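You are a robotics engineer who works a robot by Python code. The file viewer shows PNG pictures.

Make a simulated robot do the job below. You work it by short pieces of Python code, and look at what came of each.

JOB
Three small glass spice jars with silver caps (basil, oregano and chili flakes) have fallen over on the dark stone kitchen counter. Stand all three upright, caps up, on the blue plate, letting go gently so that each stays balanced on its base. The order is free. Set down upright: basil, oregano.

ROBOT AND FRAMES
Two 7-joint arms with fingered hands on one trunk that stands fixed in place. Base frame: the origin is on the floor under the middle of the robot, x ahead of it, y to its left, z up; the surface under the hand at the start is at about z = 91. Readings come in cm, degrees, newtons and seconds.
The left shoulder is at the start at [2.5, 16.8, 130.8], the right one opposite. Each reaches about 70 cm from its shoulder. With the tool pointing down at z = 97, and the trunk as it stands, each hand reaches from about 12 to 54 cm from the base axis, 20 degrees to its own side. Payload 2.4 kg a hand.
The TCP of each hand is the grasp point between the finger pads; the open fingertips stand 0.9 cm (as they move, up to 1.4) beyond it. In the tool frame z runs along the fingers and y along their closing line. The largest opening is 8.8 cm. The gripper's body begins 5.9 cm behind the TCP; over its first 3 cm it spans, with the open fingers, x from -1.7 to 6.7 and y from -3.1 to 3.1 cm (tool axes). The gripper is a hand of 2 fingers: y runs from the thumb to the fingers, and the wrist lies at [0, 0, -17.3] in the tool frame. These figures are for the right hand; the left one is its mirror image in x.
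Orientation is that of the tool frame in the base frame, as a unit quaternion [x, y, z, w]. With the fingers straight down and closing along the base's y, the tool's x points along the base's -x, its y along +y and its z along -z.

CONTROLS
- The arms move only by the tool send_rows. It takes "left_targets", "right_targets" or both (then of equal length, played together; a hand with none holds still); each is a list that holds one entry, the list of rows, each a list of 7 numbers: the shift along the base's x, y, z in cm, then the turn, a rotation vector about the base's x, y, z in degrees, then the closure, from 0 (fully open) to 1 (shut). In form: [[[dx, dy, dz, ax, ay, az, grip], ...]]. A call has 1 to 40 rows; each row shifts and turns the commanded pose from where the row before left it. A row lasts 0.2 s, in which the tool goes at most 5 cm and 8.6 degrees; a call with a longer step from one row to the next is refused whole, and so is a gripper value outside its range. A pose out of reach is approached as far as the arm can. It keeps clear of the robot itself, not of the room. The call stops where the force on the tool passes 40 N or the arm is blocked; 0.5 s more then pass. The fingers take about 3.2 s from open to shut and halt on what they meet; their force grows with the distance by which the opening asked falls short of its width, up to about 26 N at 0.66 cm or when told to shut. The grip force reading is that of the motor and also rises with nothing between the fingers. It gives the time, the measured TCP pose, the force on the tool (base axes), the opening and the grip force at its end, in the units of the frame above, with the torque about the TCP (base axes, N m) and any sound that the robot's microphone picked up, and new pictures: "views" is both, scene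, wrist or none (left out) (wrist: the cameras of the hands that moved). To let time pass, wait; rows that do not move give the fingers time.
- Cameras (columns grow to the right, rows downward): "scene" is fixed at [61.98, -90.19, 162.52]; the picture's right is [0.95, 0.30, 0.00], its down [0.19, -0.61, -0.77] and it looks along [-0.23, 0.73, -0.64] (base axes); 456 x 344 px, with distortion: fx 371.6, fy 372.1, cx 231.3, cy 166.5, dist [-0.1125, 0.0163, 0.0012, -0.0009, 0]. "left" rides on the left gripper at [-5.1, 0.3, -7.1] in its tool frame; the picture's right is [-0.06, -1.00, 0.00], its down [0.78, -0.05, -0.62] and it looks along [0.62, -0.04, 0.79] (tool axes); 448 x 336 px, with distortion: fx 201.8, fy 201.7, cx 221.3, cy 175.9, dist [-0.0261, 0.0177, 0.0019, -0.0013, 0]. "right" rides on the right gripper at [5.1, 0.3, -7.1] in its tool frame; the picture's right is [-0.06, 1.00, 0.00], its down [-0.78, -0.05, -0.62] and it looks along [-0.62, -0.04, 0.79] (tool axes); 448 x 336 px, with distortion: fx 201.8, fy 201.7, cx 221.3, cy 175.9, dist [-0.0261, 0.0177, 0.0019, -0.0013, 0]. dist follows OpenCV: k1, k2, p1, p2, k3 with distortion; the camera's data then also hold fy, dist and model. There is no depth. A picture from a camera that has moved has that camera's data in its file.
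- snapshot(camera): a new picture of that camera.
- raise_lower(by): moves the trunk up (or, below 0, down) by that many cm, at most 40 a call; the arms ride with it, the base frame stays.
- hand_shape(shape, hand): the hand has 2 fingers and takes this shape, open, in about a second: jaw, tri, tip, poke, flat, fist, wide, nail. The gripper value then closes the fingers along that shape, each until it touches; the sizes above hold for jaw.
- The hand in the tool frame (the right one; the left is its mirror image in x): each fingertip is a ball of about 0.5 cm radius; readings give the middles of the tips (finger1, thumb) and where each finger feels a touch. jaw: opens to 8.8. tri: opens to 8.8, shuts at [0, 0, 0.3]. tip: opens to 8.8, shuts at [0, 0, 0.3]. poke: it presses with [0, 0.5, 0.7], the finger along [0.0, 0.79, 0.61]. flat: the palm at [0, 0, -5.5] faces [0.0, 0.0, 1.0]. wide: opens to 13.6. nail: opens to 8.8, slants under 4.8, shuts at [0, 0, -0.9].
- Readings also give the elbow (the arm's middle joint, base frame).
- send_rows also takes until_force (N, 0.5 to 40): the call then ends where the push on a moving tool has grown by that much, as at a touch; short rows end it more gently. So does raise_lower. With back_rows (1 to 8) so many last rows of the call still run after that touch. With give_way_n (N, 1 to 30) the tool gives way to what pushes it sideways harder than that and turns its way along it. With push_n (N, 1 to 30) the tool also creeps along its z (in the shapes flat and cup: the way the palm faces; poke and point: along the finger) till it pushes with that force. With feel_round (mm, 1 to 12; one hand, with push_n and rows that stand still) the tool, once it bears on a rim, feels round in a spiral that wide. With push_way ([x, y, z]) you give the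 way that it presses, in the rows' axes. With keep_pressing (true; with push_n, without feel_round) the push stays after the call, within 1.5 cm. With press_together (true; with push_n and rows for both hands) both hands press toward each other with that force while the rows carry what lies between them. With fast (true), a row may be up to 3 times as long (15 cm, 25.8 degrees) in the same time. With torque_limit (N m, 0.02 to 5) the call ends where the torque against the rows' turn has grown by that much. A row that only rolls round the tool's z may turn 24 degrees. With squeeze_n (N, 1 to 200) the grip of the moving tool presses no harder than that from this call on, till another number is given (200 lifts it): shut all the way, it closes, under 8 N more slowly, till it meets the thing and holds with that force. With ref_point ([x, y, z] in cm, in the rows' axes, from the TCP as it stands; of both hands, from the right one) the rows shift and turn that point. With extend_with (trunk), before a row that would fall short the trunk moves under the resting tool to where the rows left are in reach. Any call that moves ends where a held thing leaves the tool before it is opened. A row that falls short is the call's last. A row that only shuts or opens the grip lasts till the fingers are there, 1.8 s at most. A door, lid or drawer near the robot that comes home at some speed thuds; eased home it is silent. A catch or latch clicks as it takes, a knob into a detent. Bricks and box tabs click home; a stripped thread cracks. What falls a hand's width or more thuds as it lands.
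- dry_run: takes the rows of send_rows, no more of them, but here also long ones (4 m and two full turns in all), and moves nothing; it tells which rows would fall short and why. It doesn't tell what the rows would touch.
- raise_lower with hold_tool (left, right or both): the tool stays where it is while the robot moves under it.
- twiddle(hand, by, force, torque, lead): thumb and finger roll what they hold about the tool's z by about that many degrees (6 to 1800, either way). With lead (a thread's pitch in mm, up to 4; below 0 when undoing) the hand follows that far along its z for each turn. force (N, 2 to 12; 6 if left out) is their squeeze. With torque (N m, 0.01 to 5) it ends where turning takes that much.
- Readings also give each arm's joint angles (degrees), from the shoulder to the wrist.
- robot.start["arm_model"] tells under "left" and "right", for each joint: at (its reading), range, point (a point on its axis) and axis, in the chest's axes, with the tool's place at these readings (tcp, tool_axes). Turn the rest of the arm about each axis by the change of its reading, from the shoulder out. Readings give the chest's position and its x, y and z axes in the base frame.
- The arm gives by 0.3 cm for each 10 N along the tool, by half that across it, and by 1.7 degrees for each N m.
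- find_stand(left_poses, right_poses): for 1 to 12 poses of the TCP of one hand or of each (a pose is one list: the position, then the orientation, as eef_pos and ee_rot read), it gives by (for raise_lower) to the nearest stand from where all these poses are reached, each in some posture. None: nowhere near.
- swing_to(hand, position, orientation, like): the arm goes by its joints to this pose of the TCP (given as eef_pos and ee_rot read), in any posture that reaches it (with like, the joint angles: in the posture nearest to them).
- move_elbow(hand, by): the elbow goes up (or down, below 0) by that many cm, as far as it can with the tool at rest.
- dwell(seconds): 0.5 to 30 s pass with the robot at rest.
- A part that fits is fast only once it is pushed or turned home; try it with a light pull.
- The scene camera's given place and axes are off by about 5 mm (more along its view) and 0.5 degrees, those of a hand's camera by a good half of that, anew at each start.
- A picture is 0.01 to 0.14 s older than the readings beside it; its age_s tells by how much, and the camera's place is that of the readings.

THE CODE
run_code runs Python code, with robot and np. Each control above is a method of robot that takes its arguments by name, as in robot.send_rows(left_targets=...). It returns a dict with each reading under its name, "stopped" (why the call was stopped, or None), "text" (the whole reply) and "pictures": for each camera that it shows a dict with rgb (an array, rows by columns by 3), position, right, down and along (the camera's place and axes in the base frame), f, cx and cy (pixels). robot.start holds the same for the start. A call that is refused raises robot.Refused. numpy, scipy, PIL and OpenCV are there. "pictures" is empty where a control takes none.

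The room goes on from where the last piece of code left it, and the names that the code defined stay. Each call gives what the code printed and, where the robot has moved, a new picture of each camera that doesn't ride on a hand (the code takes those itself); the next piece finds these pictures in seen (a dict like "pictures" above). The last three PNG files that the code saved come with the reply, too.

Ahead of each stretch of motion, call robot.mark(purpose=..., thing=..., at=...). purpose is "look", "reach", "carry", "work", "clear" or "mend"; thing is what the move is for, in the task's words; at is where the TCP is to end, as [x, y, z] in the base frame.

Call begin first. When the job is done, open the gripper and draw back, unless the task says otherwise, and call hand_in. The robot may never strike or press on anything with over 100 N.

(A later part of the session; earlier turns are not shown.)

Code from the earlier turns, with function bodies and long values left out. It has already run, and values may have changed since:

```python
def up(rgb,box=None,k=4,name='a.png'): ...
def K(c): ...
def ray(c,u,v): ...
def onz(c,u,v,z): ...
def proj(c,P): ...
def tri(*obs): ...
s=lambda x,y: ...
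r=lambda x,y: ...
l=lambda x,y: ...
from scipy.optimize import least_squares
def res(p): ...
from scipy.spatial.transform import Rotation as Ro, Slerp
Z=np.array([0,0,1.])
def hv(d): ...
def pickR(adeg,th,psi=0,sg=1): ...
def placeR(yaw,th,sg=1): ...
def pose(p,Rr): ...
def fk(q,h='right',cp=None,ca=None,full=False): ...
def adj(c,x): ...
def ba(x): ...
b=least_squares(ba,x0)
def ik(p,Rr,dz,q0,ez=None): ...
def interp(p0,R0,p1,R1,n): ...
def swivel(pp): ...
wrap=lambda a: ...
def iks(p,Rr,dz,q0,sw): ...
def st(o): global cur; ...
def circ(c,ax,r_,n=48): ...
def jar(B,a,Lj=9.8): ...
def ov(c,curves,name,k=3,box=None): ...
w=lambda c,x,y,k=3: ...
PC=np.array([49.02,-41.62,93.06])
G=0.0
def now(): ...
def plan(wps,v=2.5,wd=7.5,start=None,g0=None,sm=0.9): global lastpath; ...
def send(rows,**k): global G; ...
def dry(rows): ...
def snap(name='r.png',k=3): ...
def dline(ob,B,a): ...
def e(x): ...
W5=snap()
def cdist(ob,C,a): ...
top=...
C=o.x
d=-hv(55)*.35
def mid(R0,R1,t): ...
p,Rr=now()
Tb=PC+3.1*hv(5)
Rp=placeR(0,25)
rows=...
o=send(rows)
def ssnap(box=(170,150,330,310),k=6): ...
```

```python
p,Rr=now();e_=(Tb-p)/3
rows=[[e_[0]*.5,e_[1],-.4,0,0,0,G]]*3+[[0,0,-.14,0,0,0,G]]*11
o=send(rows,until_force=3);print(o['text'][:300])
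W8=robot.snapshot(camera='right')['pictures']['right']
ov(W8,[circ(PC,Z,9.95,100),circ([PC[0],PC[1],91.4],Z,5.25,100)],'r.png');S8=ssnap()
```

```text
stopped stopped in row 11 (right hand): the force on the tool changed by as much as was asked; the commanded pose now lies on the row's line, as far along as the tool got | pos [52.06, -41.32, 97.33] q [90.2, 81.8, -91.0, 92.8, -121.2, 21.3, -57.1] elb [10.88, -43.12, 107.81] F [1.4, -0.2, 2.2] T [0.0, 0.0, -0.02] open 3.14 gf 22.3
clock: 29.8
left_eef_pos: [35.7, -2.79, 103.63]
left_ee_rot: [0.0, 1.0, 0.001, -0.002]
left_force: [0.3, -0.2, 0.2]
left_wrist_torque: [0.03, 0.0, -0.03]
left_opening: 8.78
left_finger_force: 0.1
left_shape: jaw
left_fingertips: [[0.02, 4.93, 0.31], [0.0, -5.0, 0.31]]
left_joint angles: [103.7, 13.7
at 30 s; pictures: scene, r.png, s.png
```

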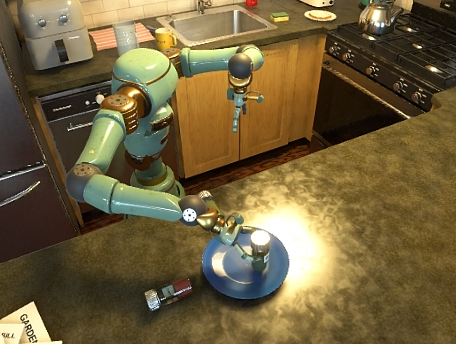

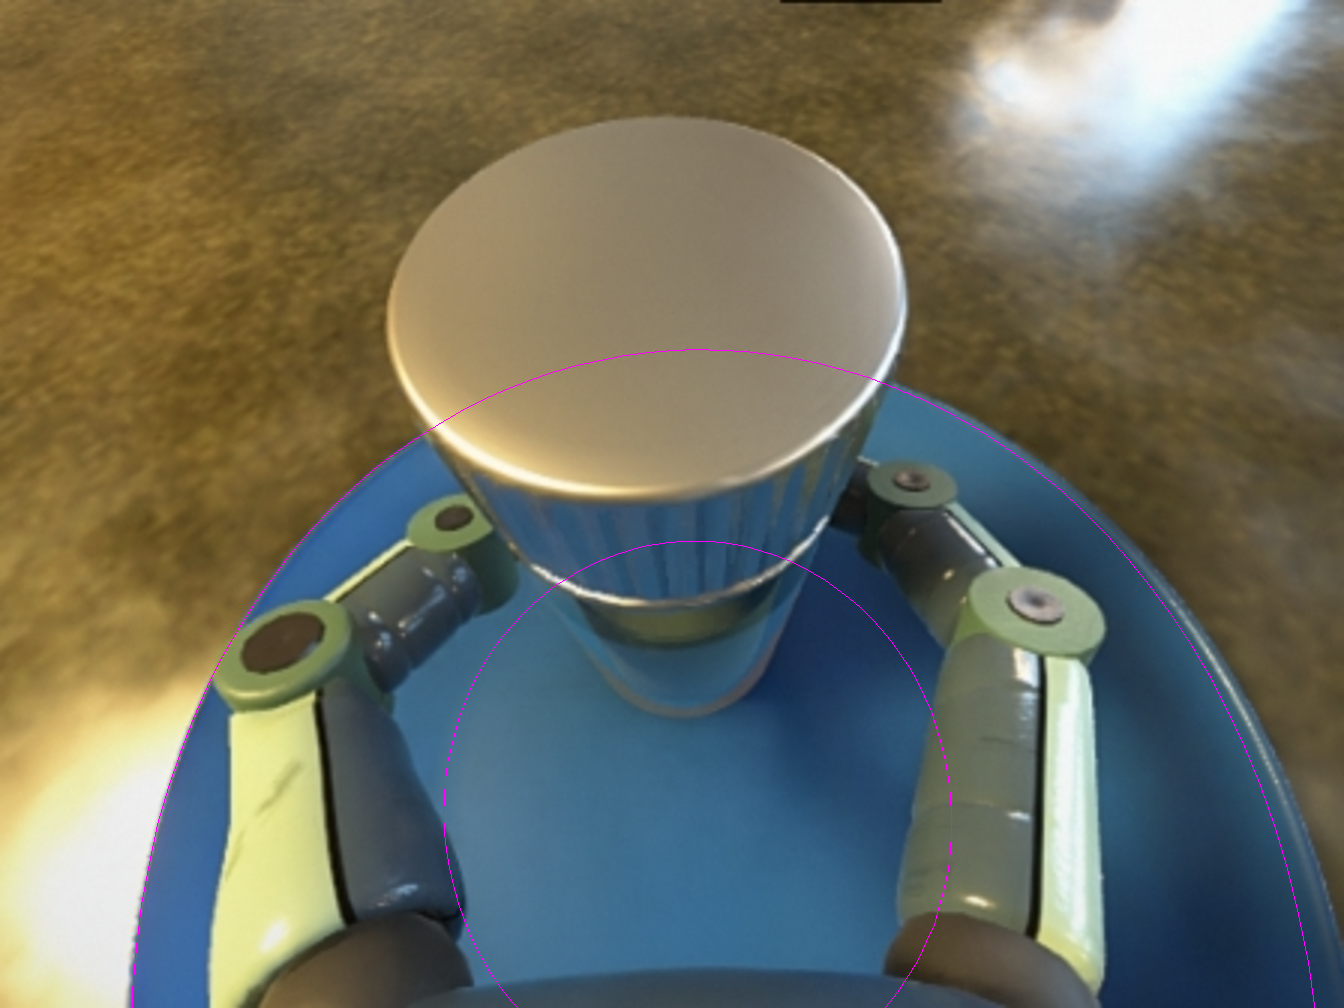

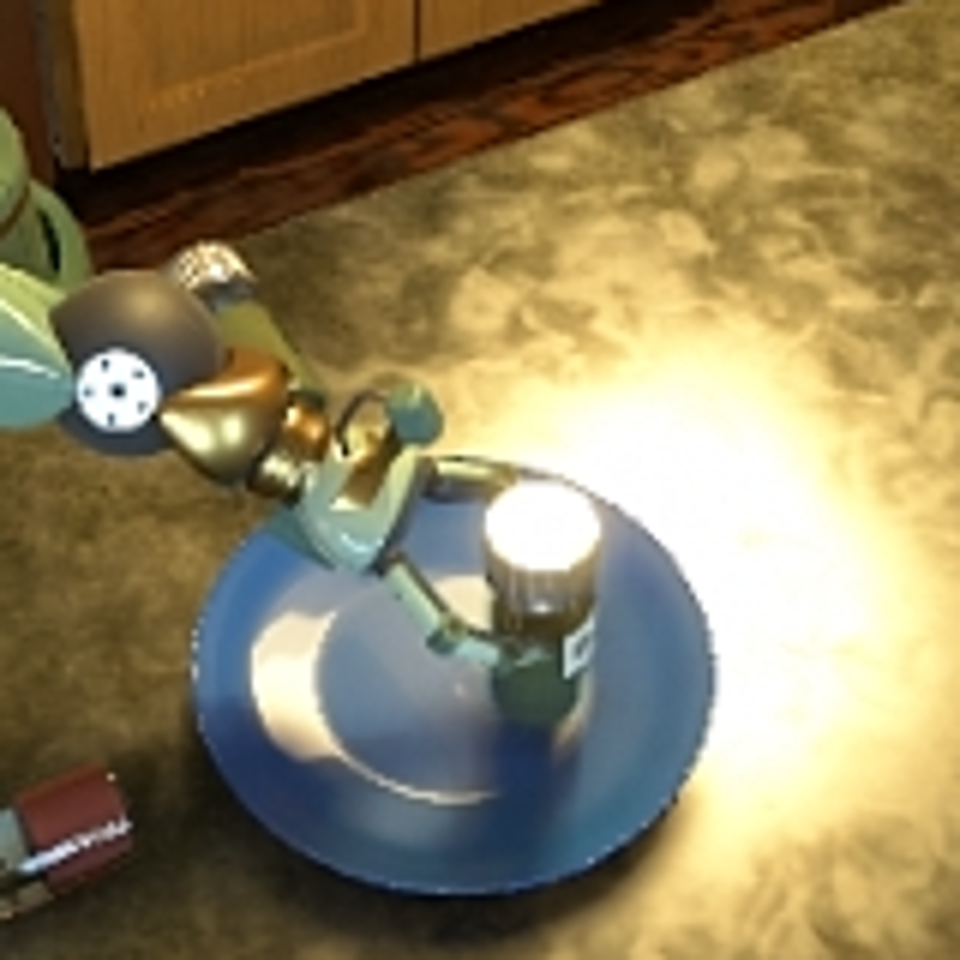

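```python
p,Rr=now()
robot.mark(purpose='clear',thing='basil jar',at=(p+[-5,0,2]).tolist())
rel=[[0,0,0,0,0,0,g] for g in (.66,.61,.56,.51,.46,.40,.34)]
o=send(rel)
W9=snap(k=2)
Po=np.array([35.4,-28.45,93.03]);Rox=pickR(136,25);preo=Po+[0,0,4.5]+hv(136)*.5
p,Rr=now()
wp=[(p+[-5,0,2],None,.3,1.8),(preo+[1,-1,1.5],mid(Rr,Rox,.9),.2),(preo,Rox,.2)]
dry(plan(wp+[(Po,Rox,.2)]))
```

```text
stopped None | pos [52.03, -41.29, 97.31] q [90.1, 81.8, -91.0, 93.0, -121.4, 21.4, -56.9] elb [11.31, -43.49, 108.02] F [-0.4, 0.8, -0.6] T [-0.01, -0.04, -0.03] open 5.61 gf 0.0
27 every row is in reach
right fingertips at the last pose, as now bent (base frame): [[37.9, -26.1, 92.7], [33.2, -30.9, 92.8]]
at 32 s; pictures: scene, r.png
```

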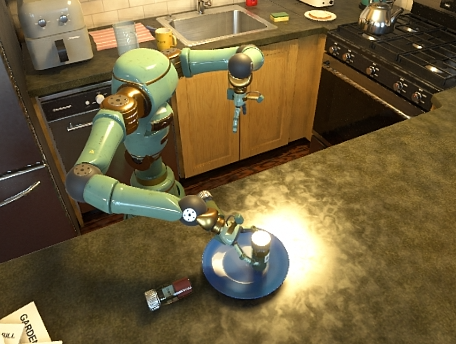

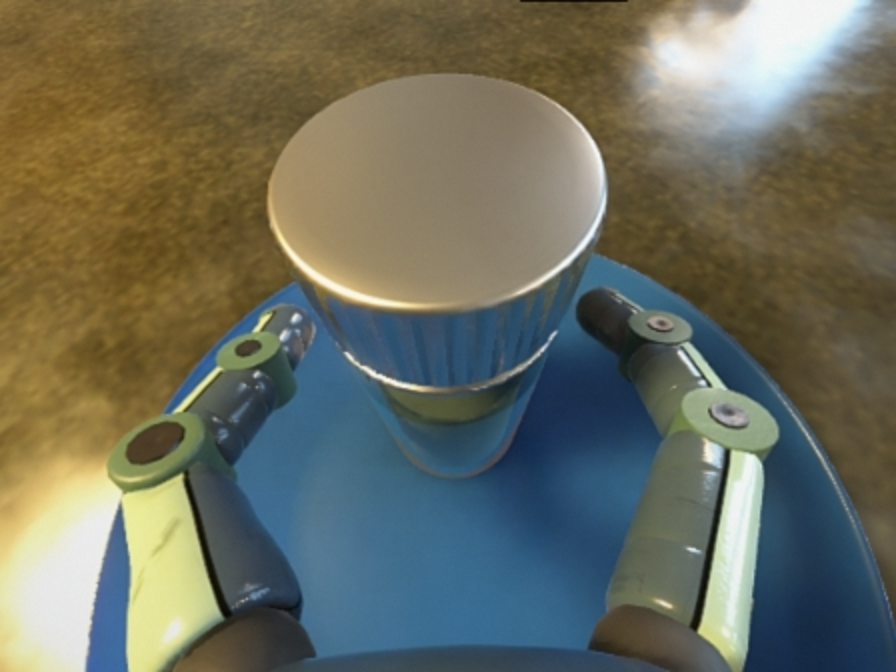

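```python
o=send(plan(wp[:1]))
robot.mark(purpose='reach',thing='oregano jar',at=Po.tolist())
if o['stopped'] is None: o=send(plan(wp[1:]))
W10=robot.snapshot(camera='right')['pictures']['right']
ov(W10,jar(Po-5.8*hv(136)-[0,0,.1],hv(136))+[circ(PC,Z,9.95,100)],'r.png')
```

```text
stopped None | pos [47.03, -41.15, 99.3] q [90.7, 92.6, -88.5, 105.8, -121.1, 25.0, -56.6] elb [6.14, -43.84, 108.6] F [0.0, 0.6, 0.6] T [-0.02, -0.02, 0.02] open 6.14 gf 0.1
stopped None | pos [35.09, -28.13, 97.58] q [96.3, 75.7, -79.0, 132.4, -107.2, 102.1, -173.2] elb [14.16, -42.15, 109.31] F [0.1, 0.7, 0.4] T [-0.02, -0.02, -0.02] open 7.09 gf 0.1
at 39 s; pictures: scene, r.png
```

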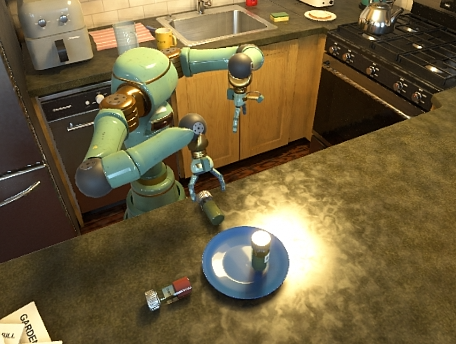

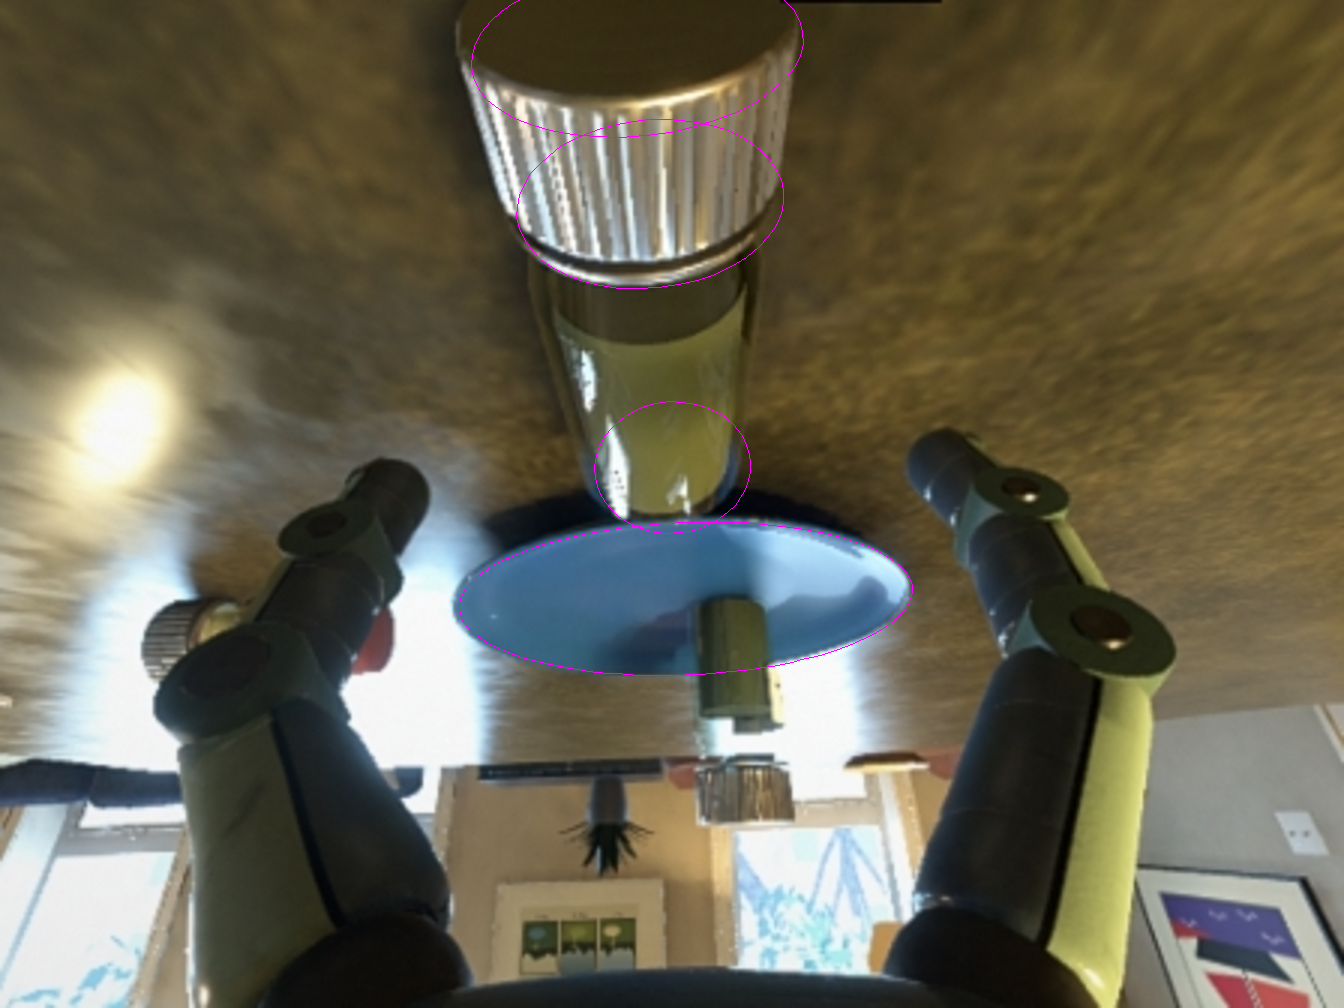

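```python
def fitjar(top,sides,x0,z=92.93):
    def e(x):
        C=np.array([x[0],x[1],z]);a=hv(x[2])
        return [cdist(ob,C,a)-2.1 for ob in top]+[dline(ob,C,a)-x[3] for ob in sides]
    o=least_squares(e,list(x0)+[2.15]);print(o.x,o.fun);return np.array([o.x[0],o.x[1],z]),o.x[2]
C,ad=fitjar([w(W10,*q) for q in [(456,35),(480,78),(550,103),(630,107),(720,90),(780,55),(801,15)]],[w(W10,*q) for q in [(528,290),(588,480),(760,280),(742,460)]],[32.5,-25.6,136])
Po=C-3.95*hv(ad);Po[2]=93.05;Rox=pickR(ad,25);print(Po)
rows=plan([(Po+[0,0,2],Rox,.27,1.5),(Po,Rox,.3,1.0)]);dry(rows)
```

```text
[ 32.25 -25.53 135.06   2.07] [-0.02  0.01 -0.02 -0.02  0.02  0.02  0.02  0.05 -0.02 -0.06  0.03]
[ 35.04 -28.32  93.05]
6 every row is in reach
right fingertips at the last pose, as now bent (base frame): [[38.0, -25.7, 92.6], [32.4, -31.3, 92.7]]
at 39 s; pictures: scene
```

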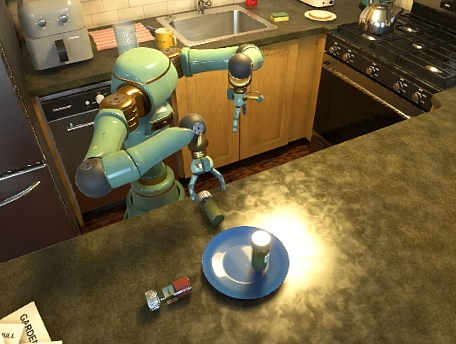

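```python
robot.mark(purpose='reach',thing='oregano jar',at=Po.tolist())
o=send(rows)
if o['stopped'] is None: o=send([[0,0,0,0,0,0,.8]],squeeze_n=22)
print(o['right_fingertips'],o.get('right_touch'))
W11=snap()
PC=np.array([49.03,-41.78,93.06])
p,Rr=now()
To=np.array([47.55,-44.6,99.0]);Rp=placeR(3,25)
rows=plan([(p+[.5,-.8,4.5],mid(Rr,Rp,.12),None,1.8),([42,-40.5,102],mid(Rr,Rp,.85),None),(To+[-1.5,0,2],Rp,None),(To,Rp,None,1.2)])
dry(rows)
```

```text
stopped None | pos [35.11, -28.34, 92.95] q [96.2, 76.7, -90.3, 133.5, -114.8, 94.7, -169.0] elb [12.95, -42.72, 108.63] F [-0.2, -0.1, -0.3] T [0.02, 0.01, 0.01] open 5.9 gf 0.0
stopped None | pos [35.1, -28.38, 92.94] q [96.2, 76.8, -90.2, 133.5, -114.8, 94.7, -169.1] elb [13.53, -42.4, 108.95] F [0.3, 0.1, 0.5] T [-0.02, -0.02, -0.01] open 3.14 gf 22.3
[[0.04, 1.99, 0.26], [-0.02, -2.08, 0.2]] [[-0.02, 1.83, 0.2], [-0.01, -1.7, 0.15]]
24 every row is in reach
right fingertips at the last pose, as now bent (base frame): [[47.9, -46.5, 98.9], [47.6, -42.4, 98.9]]
at 41 s; pictures: scene, r.png
```

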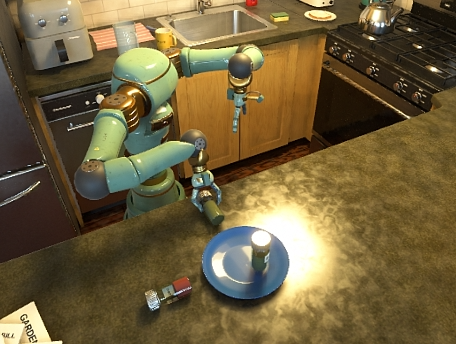

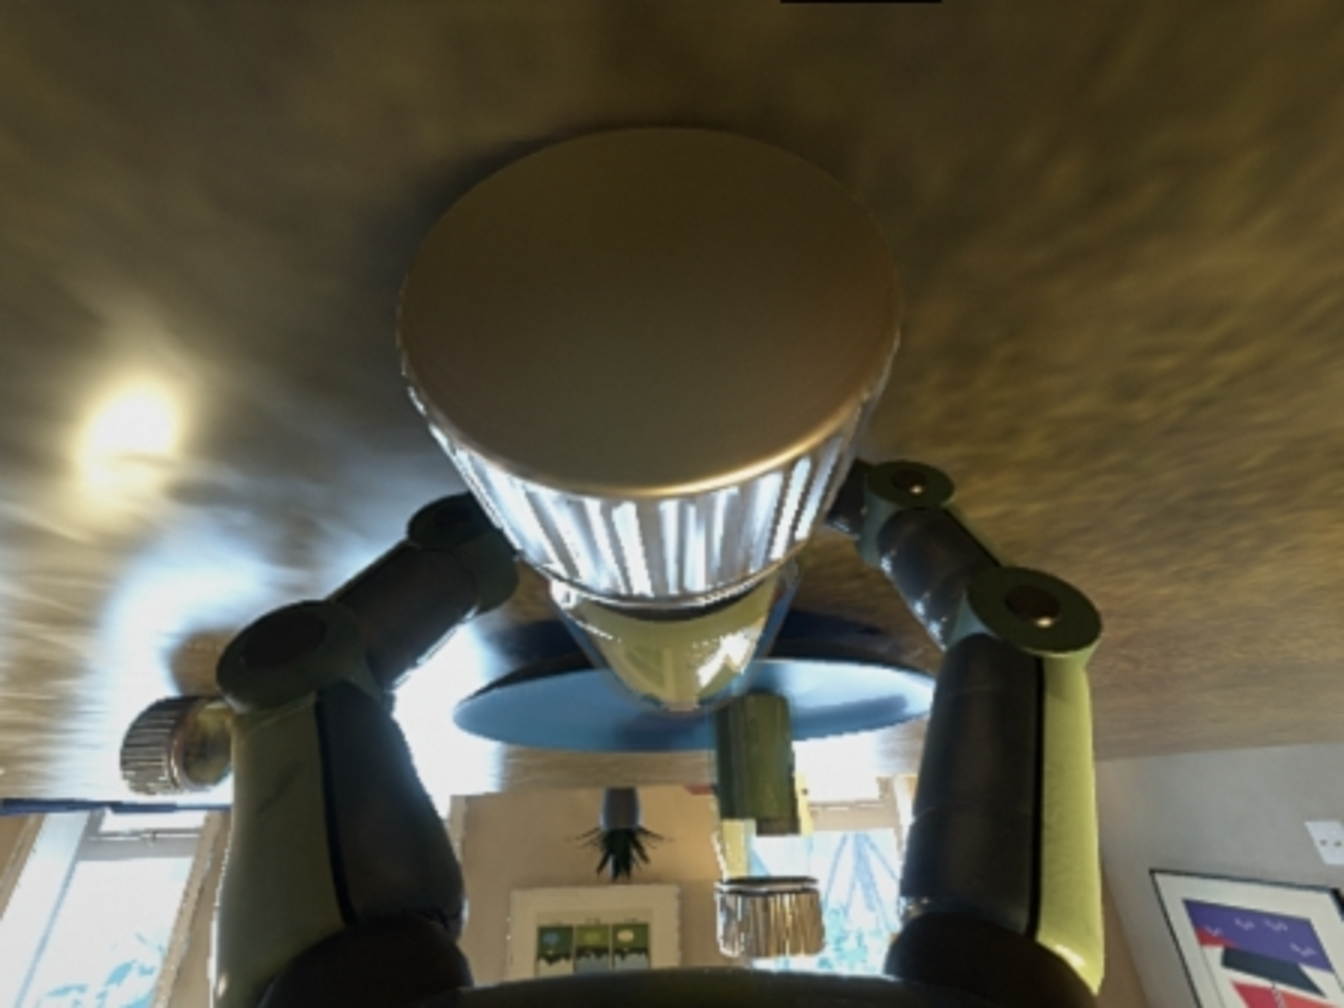

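```python
aT=np.array([np.cos(np.radians(25)),0,-np.sin(np.radians(25))])
jT=np.vstack([circ(aT*h+[0,0,.1],aT,2.2,16) for h in (-5.9,-3,0,3.9)])
def clearance(E,others):
    m1=m2=99
    for e in E[2:]:
        X=e[:3]+Ro.from_quat(e[3:7]).apply(jT);rr=np.linalg.norm(X[:,:2]-PC[:2],axis=1)
        m1=min(m1,(X[:,2]-np.interp(rr,[0,5.2,8,10,10.6,10.7],[91.5,91.5,92.1,93.1,93.1,90.8])).min())
        for c in others:m2=min(m2,np.linalg.norm(X[:,:2]-c,axis=1).min()-2.2)
    return m1,m2
cl=clearance(lastpath,[[52.25,-41.35]]);print(cl)
if cl[0]>.3 and cl[1]>.8:
    robot.mark(purpose='carry',thing='oregano jar',at=[To[0],To[1],97.4])
    o=send(rows);W12=snap();S12=ssnap()
```

```text
(np.float64(1.2827478498588647), np.float64(1.2437973513195733))
stopped None | pos [47.61, -44.66, 99.05] q [89.5, 91.6, -88.4, 94.5, -89.3, 19.8, -90.8] elb [6.42, -44.09, 108.8] F [0.1, -0.7, -1.4] T [0.0, 0.0, -0.02] open 3.12 gf 21.8
at 47 s; pictures: scene, r.png, s.png
```

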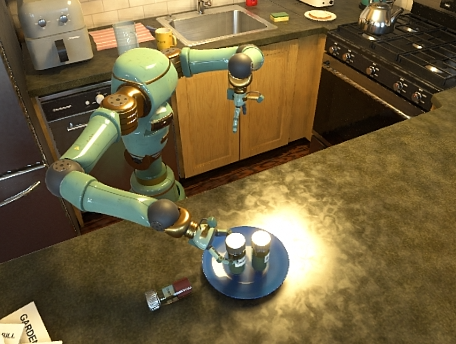

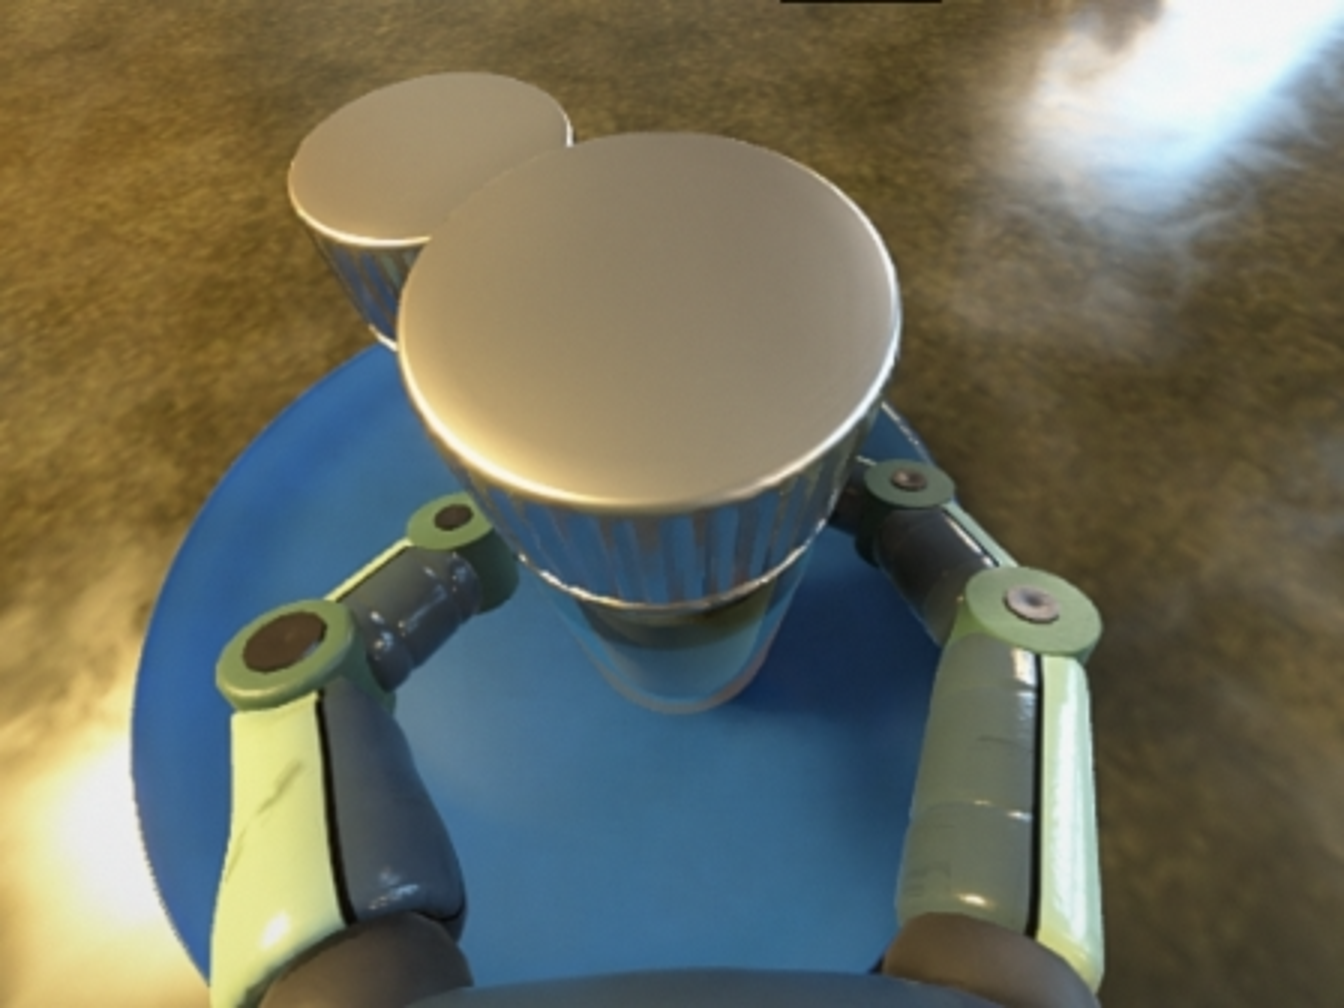

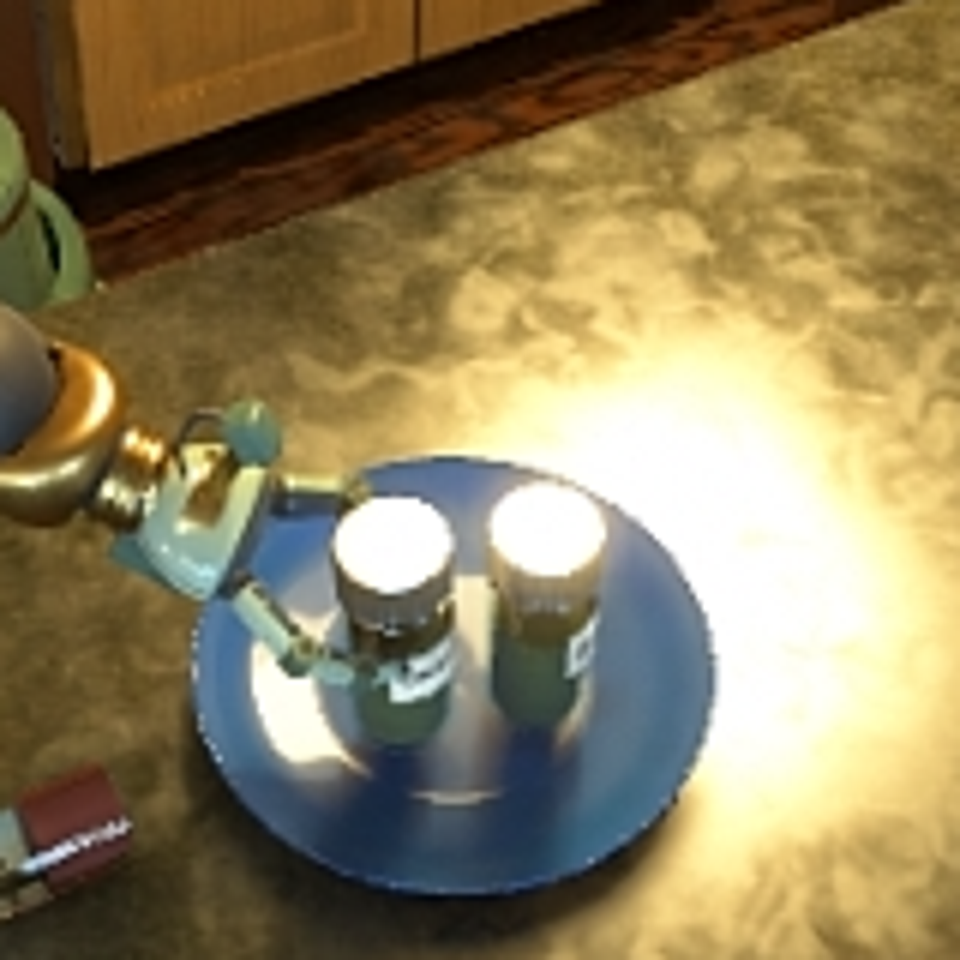

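```python
o=send([[0,0,-.35,0,0,0,G]]*3+[[0,0,-.12,0,0,0,G]]*10,until_force=3)
p,Rr=now()
W13=snap('a.png',2)
if o['stopped'] and 97.1<p[2]<97.65:
    robot.mark(purpose='clear',thing='oregano jar',at=(p+[-5,0,2]).tolist())
    o=send(rel)
W14=snap(k=2);S14=ssnap()
```

```text
stopped stopped in row 10 (right hand): the force on the tool changed by as much as was asked; the commanded pose now lies on the row's line, as far along as the tool got | pos [47.38, -44.58, 97.54] q [87.5, 91.6, -89.6, 94.7, -90.4, 16.7, -89.9] elb [6.63, -44.08, 108.66] F [1.1, 0.3, 0.4] T [-0.05, 0.0, 0.04] open 3.12 gf 21.5
stopped None | pos [47.5, -44.51, 97.58] q [87.4, 91.4, -89.7, 94.5, -90.1, 16.5, -90.3] elb [6.97, -43.92, 108.7] F [0.7, -0.1, 0.3] T [-0.02, 0.0, -0.03] open 5.7 gf 0.0
at 52 s; pictures: scene, a.png, r.png, s.png
```

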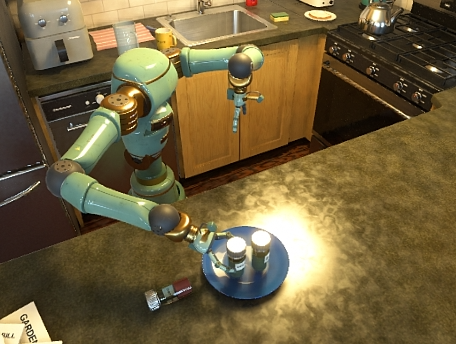

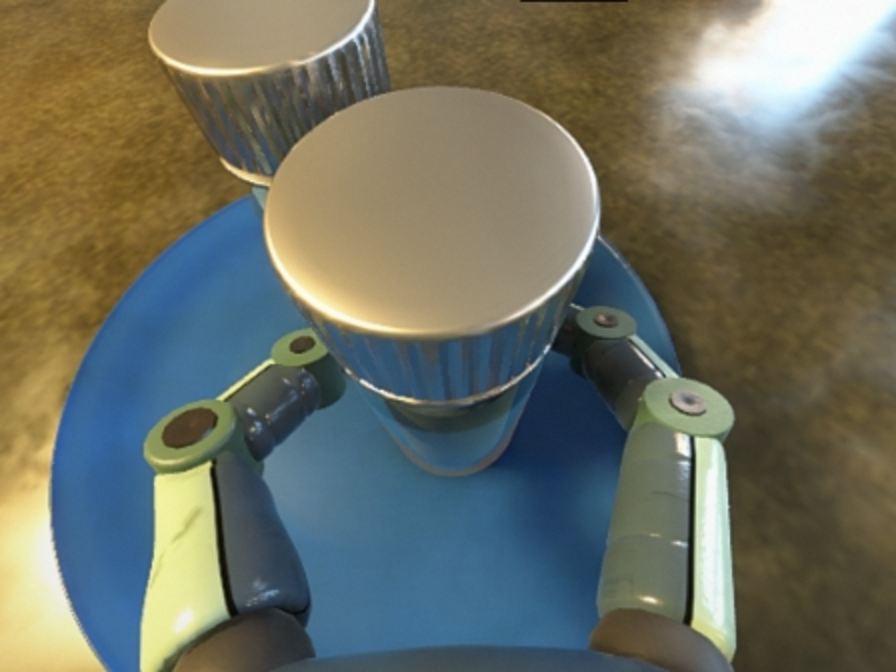

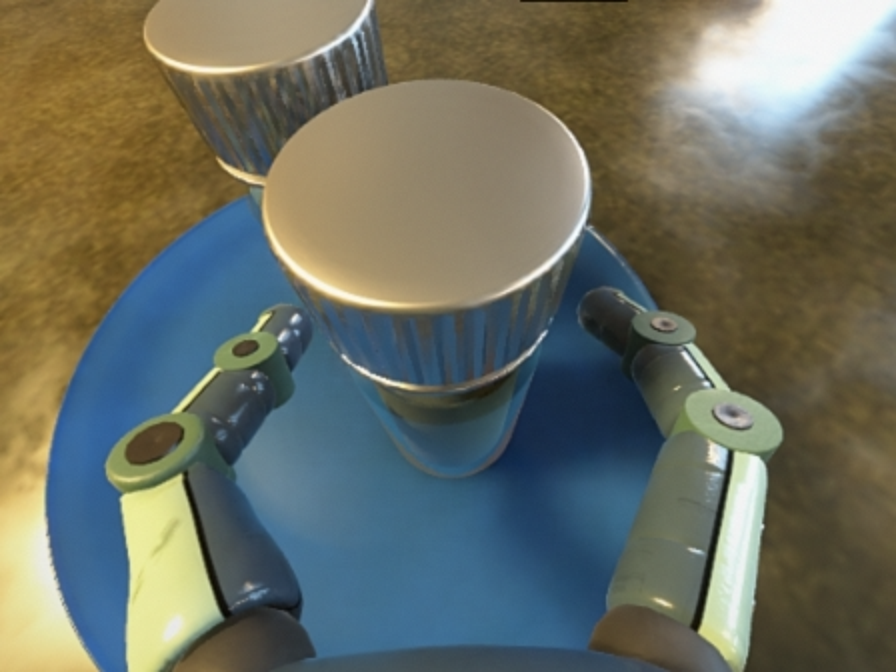

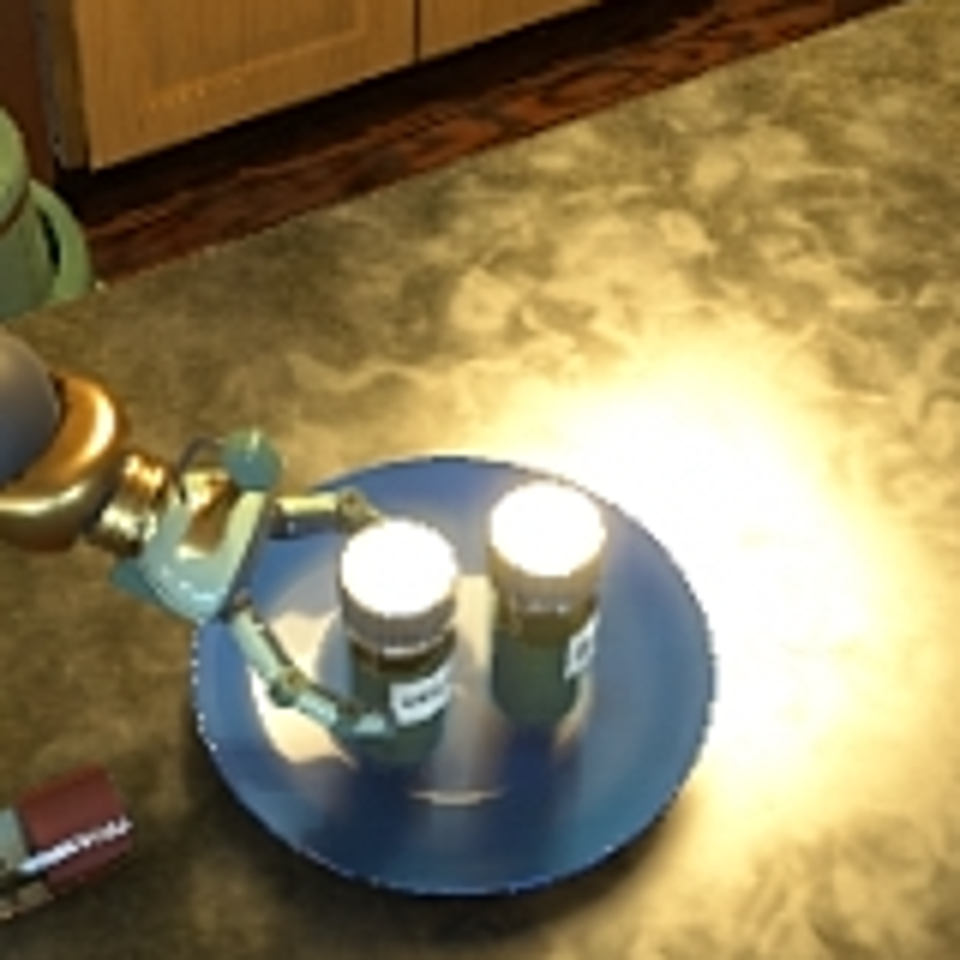

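```python
Pc=np.array([35.4,-55.65,93.05]);Rc=pickR(-133.3,24);prec=Pc+[0,0,4.5]+hv(-133.3)*.6
p,Rr=now()
wp=[(p+[-5,-.2,2],None,.3,1.8),(prec+[.7,1,1.5],mid(Rr,Rc,.9),.2),(prec,Rc,.2)]
dry(plan(wp+[(Pc,Rc,.2)]))
```

```text
27 every row is in reach
right fingertips at the last pose, as now bent (base frame): [[33.0, -53.3, 92.7], [38.0, -57.9, 92.7]]
at 52 s; pictures: scene
```

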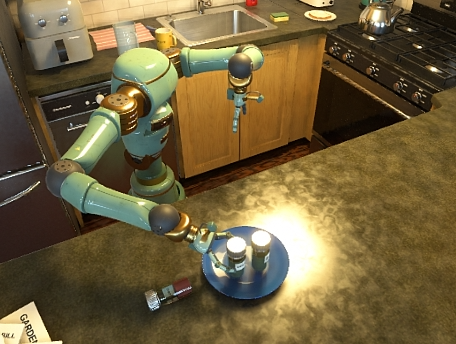

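```python
o=send(plan(wp[:1]))
robot.mark(purpose='reach',thing='chili flakes jar',at=Pc.tolist())
if o['stopped'] is None: o=send(plan(wp[1:]))
W15=robot.snapshot(camera='right')['pictures']['right']
ov(W15,jar(Pc-5.8*hv(-133.3)-[0,0,.1],hv(-133.3))+[circ(PC,Z,10.05,100)],'r.png')
```

```text
stopped None | pos [42.51, -44.73, 99.52] q [87.6, 102.4, -87.2, 104.8, -87.6, 19.2, -92.2] elb [1.72, -43.7, 109.54] F [0.4, 0.4, 0.4] T [0.0, 0.01, 0.03] open 6.01 gf 0.0
stopped None | pos [35.07, -56.07, 97.52] q [92.4, 76.3, -65.3, 35.6, -83.4, 100.1, 4.9] elb [13.68, -42.53, 109.41] F [-0.3, 0.3, -0.1] T [0.01, 0.04, -0.04] open 6.97 gf 0.0
at 58 s; pictures: scene, r.png
```

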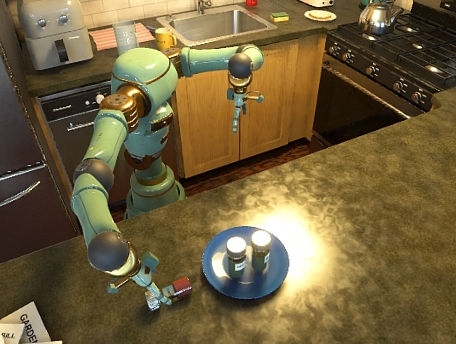

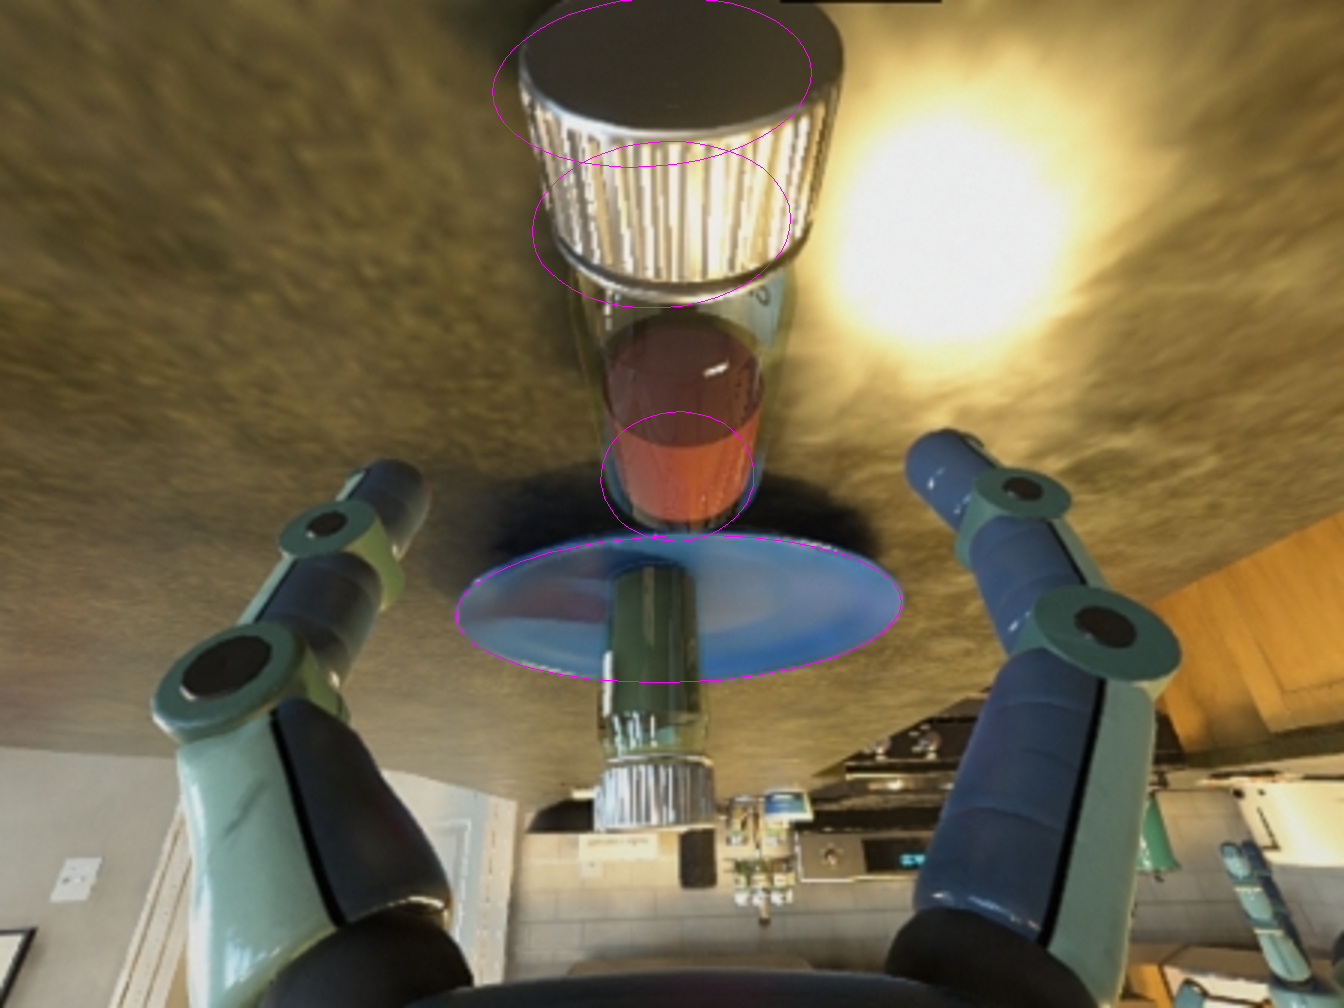

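```python
C,ad=fitjar([w(W15,*q) for q in [(519,65),(545,110),(600,134),(670,141),(750,130),(815,98),(843,50),(815,3),(555,8)]],[w(W15,*q) for q in [(568,300),(606,485),(797,290),(762,480)]],[32.5,-58.5,-133.3])
Pc=C-3.95*hv(ad);Pc[2]=93.05;Rc=pickR(ad,25);print(Pc)
def standing(obs): 
    o=least_squares(lambda x:[cdist(ob,x,Z)-2.1 for ob in obs],[50,-43,101]);return o.x
Jb=standing([w(W12,*q) for q in [(288,180),(320,122),(390,83),(470,71),(540,90),(573,135),(400,247),(320,232)]])
Jo=standing([w(W14,*q,k=2) for q in [(261,205),(300,127),(370,89),(440,80),(520,100),(575,145),(591,190),(565,250),(500,297),(420,312),(340,297),(280,255)]])
print(Jb,Jo)
rows=plan([(Pc+[0,0,2],Rc,.27,1.5),(Pc,Rc,.3,1.0)])
t=robot.dry_run(right_targets=[rows])['text'];print(t)
if 'every row is in reach' in t and abs(ad+134)<4:
    robot.mark(purpose='reach',thing='chili flakes jar',at=Pc.tolist())
    o=send(rows)
    if o['stopped'] is None: o=send([[0,0,0,0,0,0,.8]],squeeze_n=22)
    print(o['right_fingertips'],o.get('right_touch'))
    W16=snap()
    p,Rr=now()
    Tc=np.array([47.15,-39.0,99.0]);Rp=placeR(-55,25)
    rows=plan([(p+[.3,1,4.5],mid(Rr,Rp,.12),None,1.8),([39.5,-41,101.5],mid(Rr,Rp,.7),None),(Tc-3*hv(-50)+[0,0,2.5],Rp,None),(Tc,Rp,None,1.0)])
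    dry(rows);print(clearance(lastpath,[Jb[:2],Jo[:2]]))
```

```text
[  32.2   -58.49 -134.37    2.11] [-0.05  0.01  0.02 -0.   -0.02 -0.04 -0.02  0.03 -0.04 -0.03  0.05 -0.04
  0.02]
[ 34.97 -55.67  93.05]
[ 41.69 -46.48 106.57] [ 47.59 -44.7  101.58]
every row is in reach
right fingertips at the last pose, as now bent (base frame): [[32.2, -52.8, 92.7], [37.9, -58.5, 92.8]]
stopped None | pos [35.0, -55.76, 92.95] q [80.0, 79.4, -65.9, 40.9, -73.3, 90.8, 5.8] elb [12.02, -42.75, 107.73] F [-1.0, 0.0, 0.0] T [-0.03, 0.02, -0.02] open 6.04 gf 0.0
stopped None | pos [35.01, -55.68, 93.04] q [79.8, 79.7, -65.9, 41.7, -73.1, 90.7, 6.2] elb [11.97, -42.99, 107.94] F [0.4, -0.5, 0.7] T [-0.01, -0.01, 0.01] open 3.0 gf 22.5
[[-0.12, 1.99, 0.28], [0.05, -2.01, 0.2]] [[-0.03, 1.74, 0.3], [0.01, -1.81, 0.26]]
22 every row is in reach
right fingertips at the last pose, as now bent (base frame): [[45.6, -40.4, 98.9], [48.8, -38.0, 98.9]]
(np.float64(1.2035832785667253), np.float64(-1.5038634532998754))
at 62 s; pictures: scene, r.png
```

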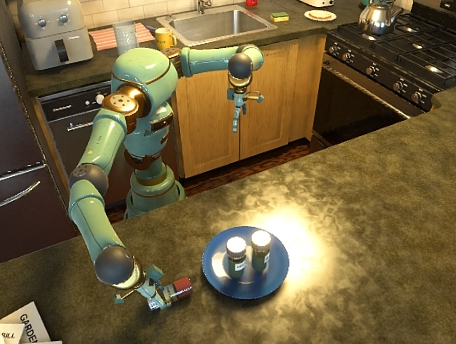

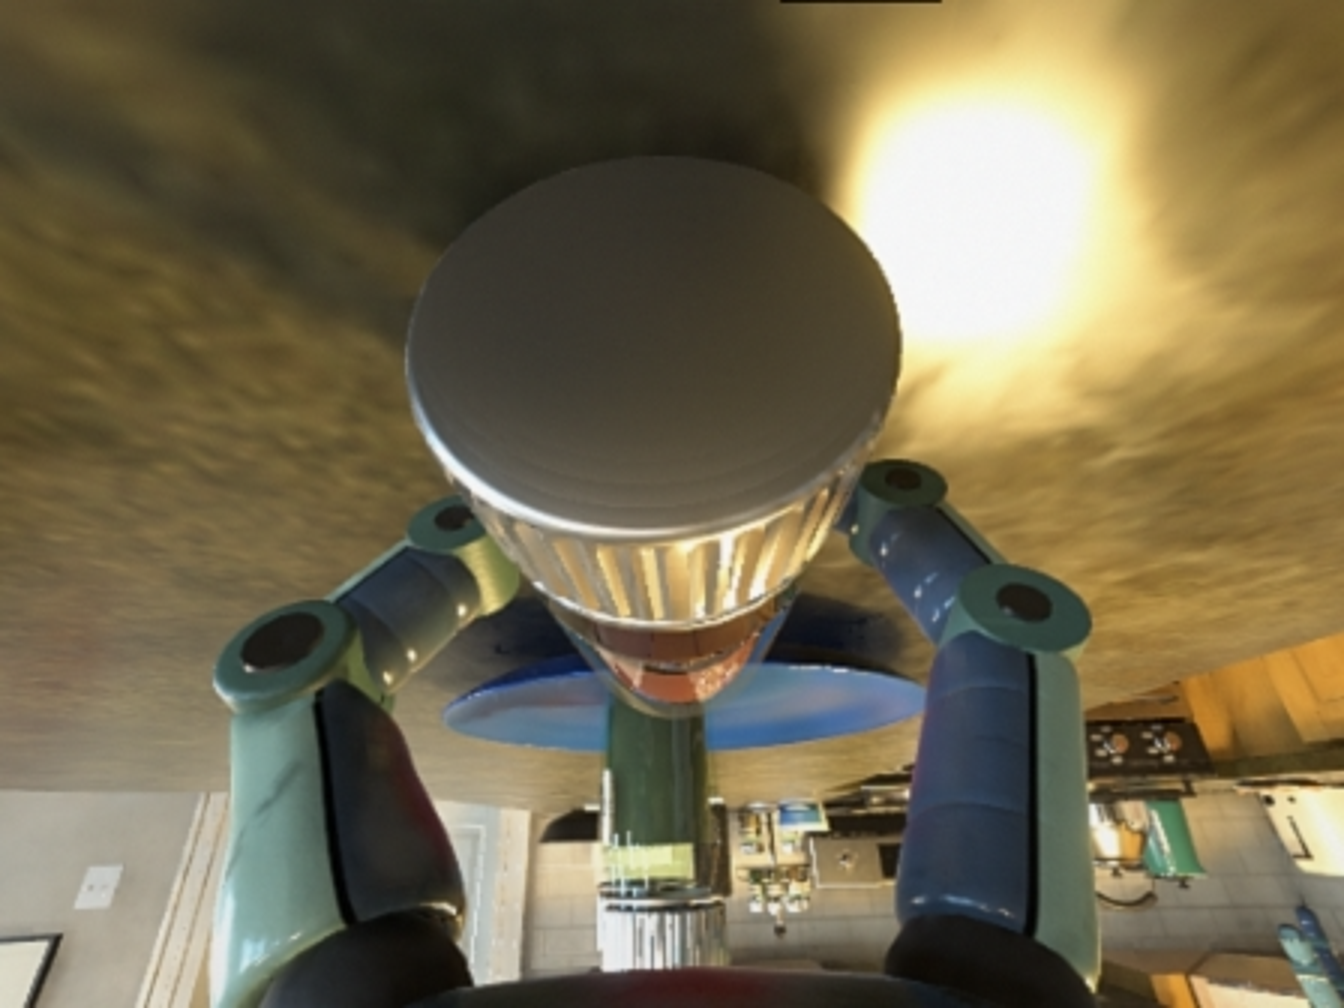

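```python
obs=[w(W12,*q) for q in [(288,180),(320,122),(390,83),(470,71),(540,90),(573,135),(400,247),(320,232)]]
Jb=least_squares(lambda x:[cdist(ob,x,Z)-2.1 for ob in obs],[52.3,-41.4,101.4]).x;print(Jb)
cl=clearance(lastpath,[Jb[:2],Jo[:2]]);print(cl)
fT=np.array([[x,s_*y,z] for x in(-1,1) for s_ in(-1,1) for y,z in[(2.8,.9),(3.6,-1),(4.8,-3),(3.5,-6)]])
m=min(np.linalg.norm((e[:3]+Ro.from_quat(e[3:7]).apply(fT))[:,:2]-c[:2],axis=1).min()-2.2 for e in lastpath for c in (Jb,Jo));print(m)
if cl[0]>.3 and cl[1]>.8 and m>.6:
    robot.mark(purpose='carry',thing='chili flakes jar',at=[Tc[0],Tc[1],97.5])
    o=send(rows);W17=snap();S17=ssnap()
```

```text
[ 52.31 -41.37 101.44]
(np.float64(1.2035832785667253), np.float64(1.2088837325516995))
1.4584150626795798
stopped None | pos [47.05, -38.89, 99.19] q [84.6, 67.5, -80.8, 110.1, -159.6, 96.7, 3.3] elb [17.22, -40.5, 106.85] F [0.1, -0.3, -2.2] T [-0.01, -0.02, -0.01] open 3.01 gf 22.3
at 66 s; pictures: scene, r.png, s.png
```

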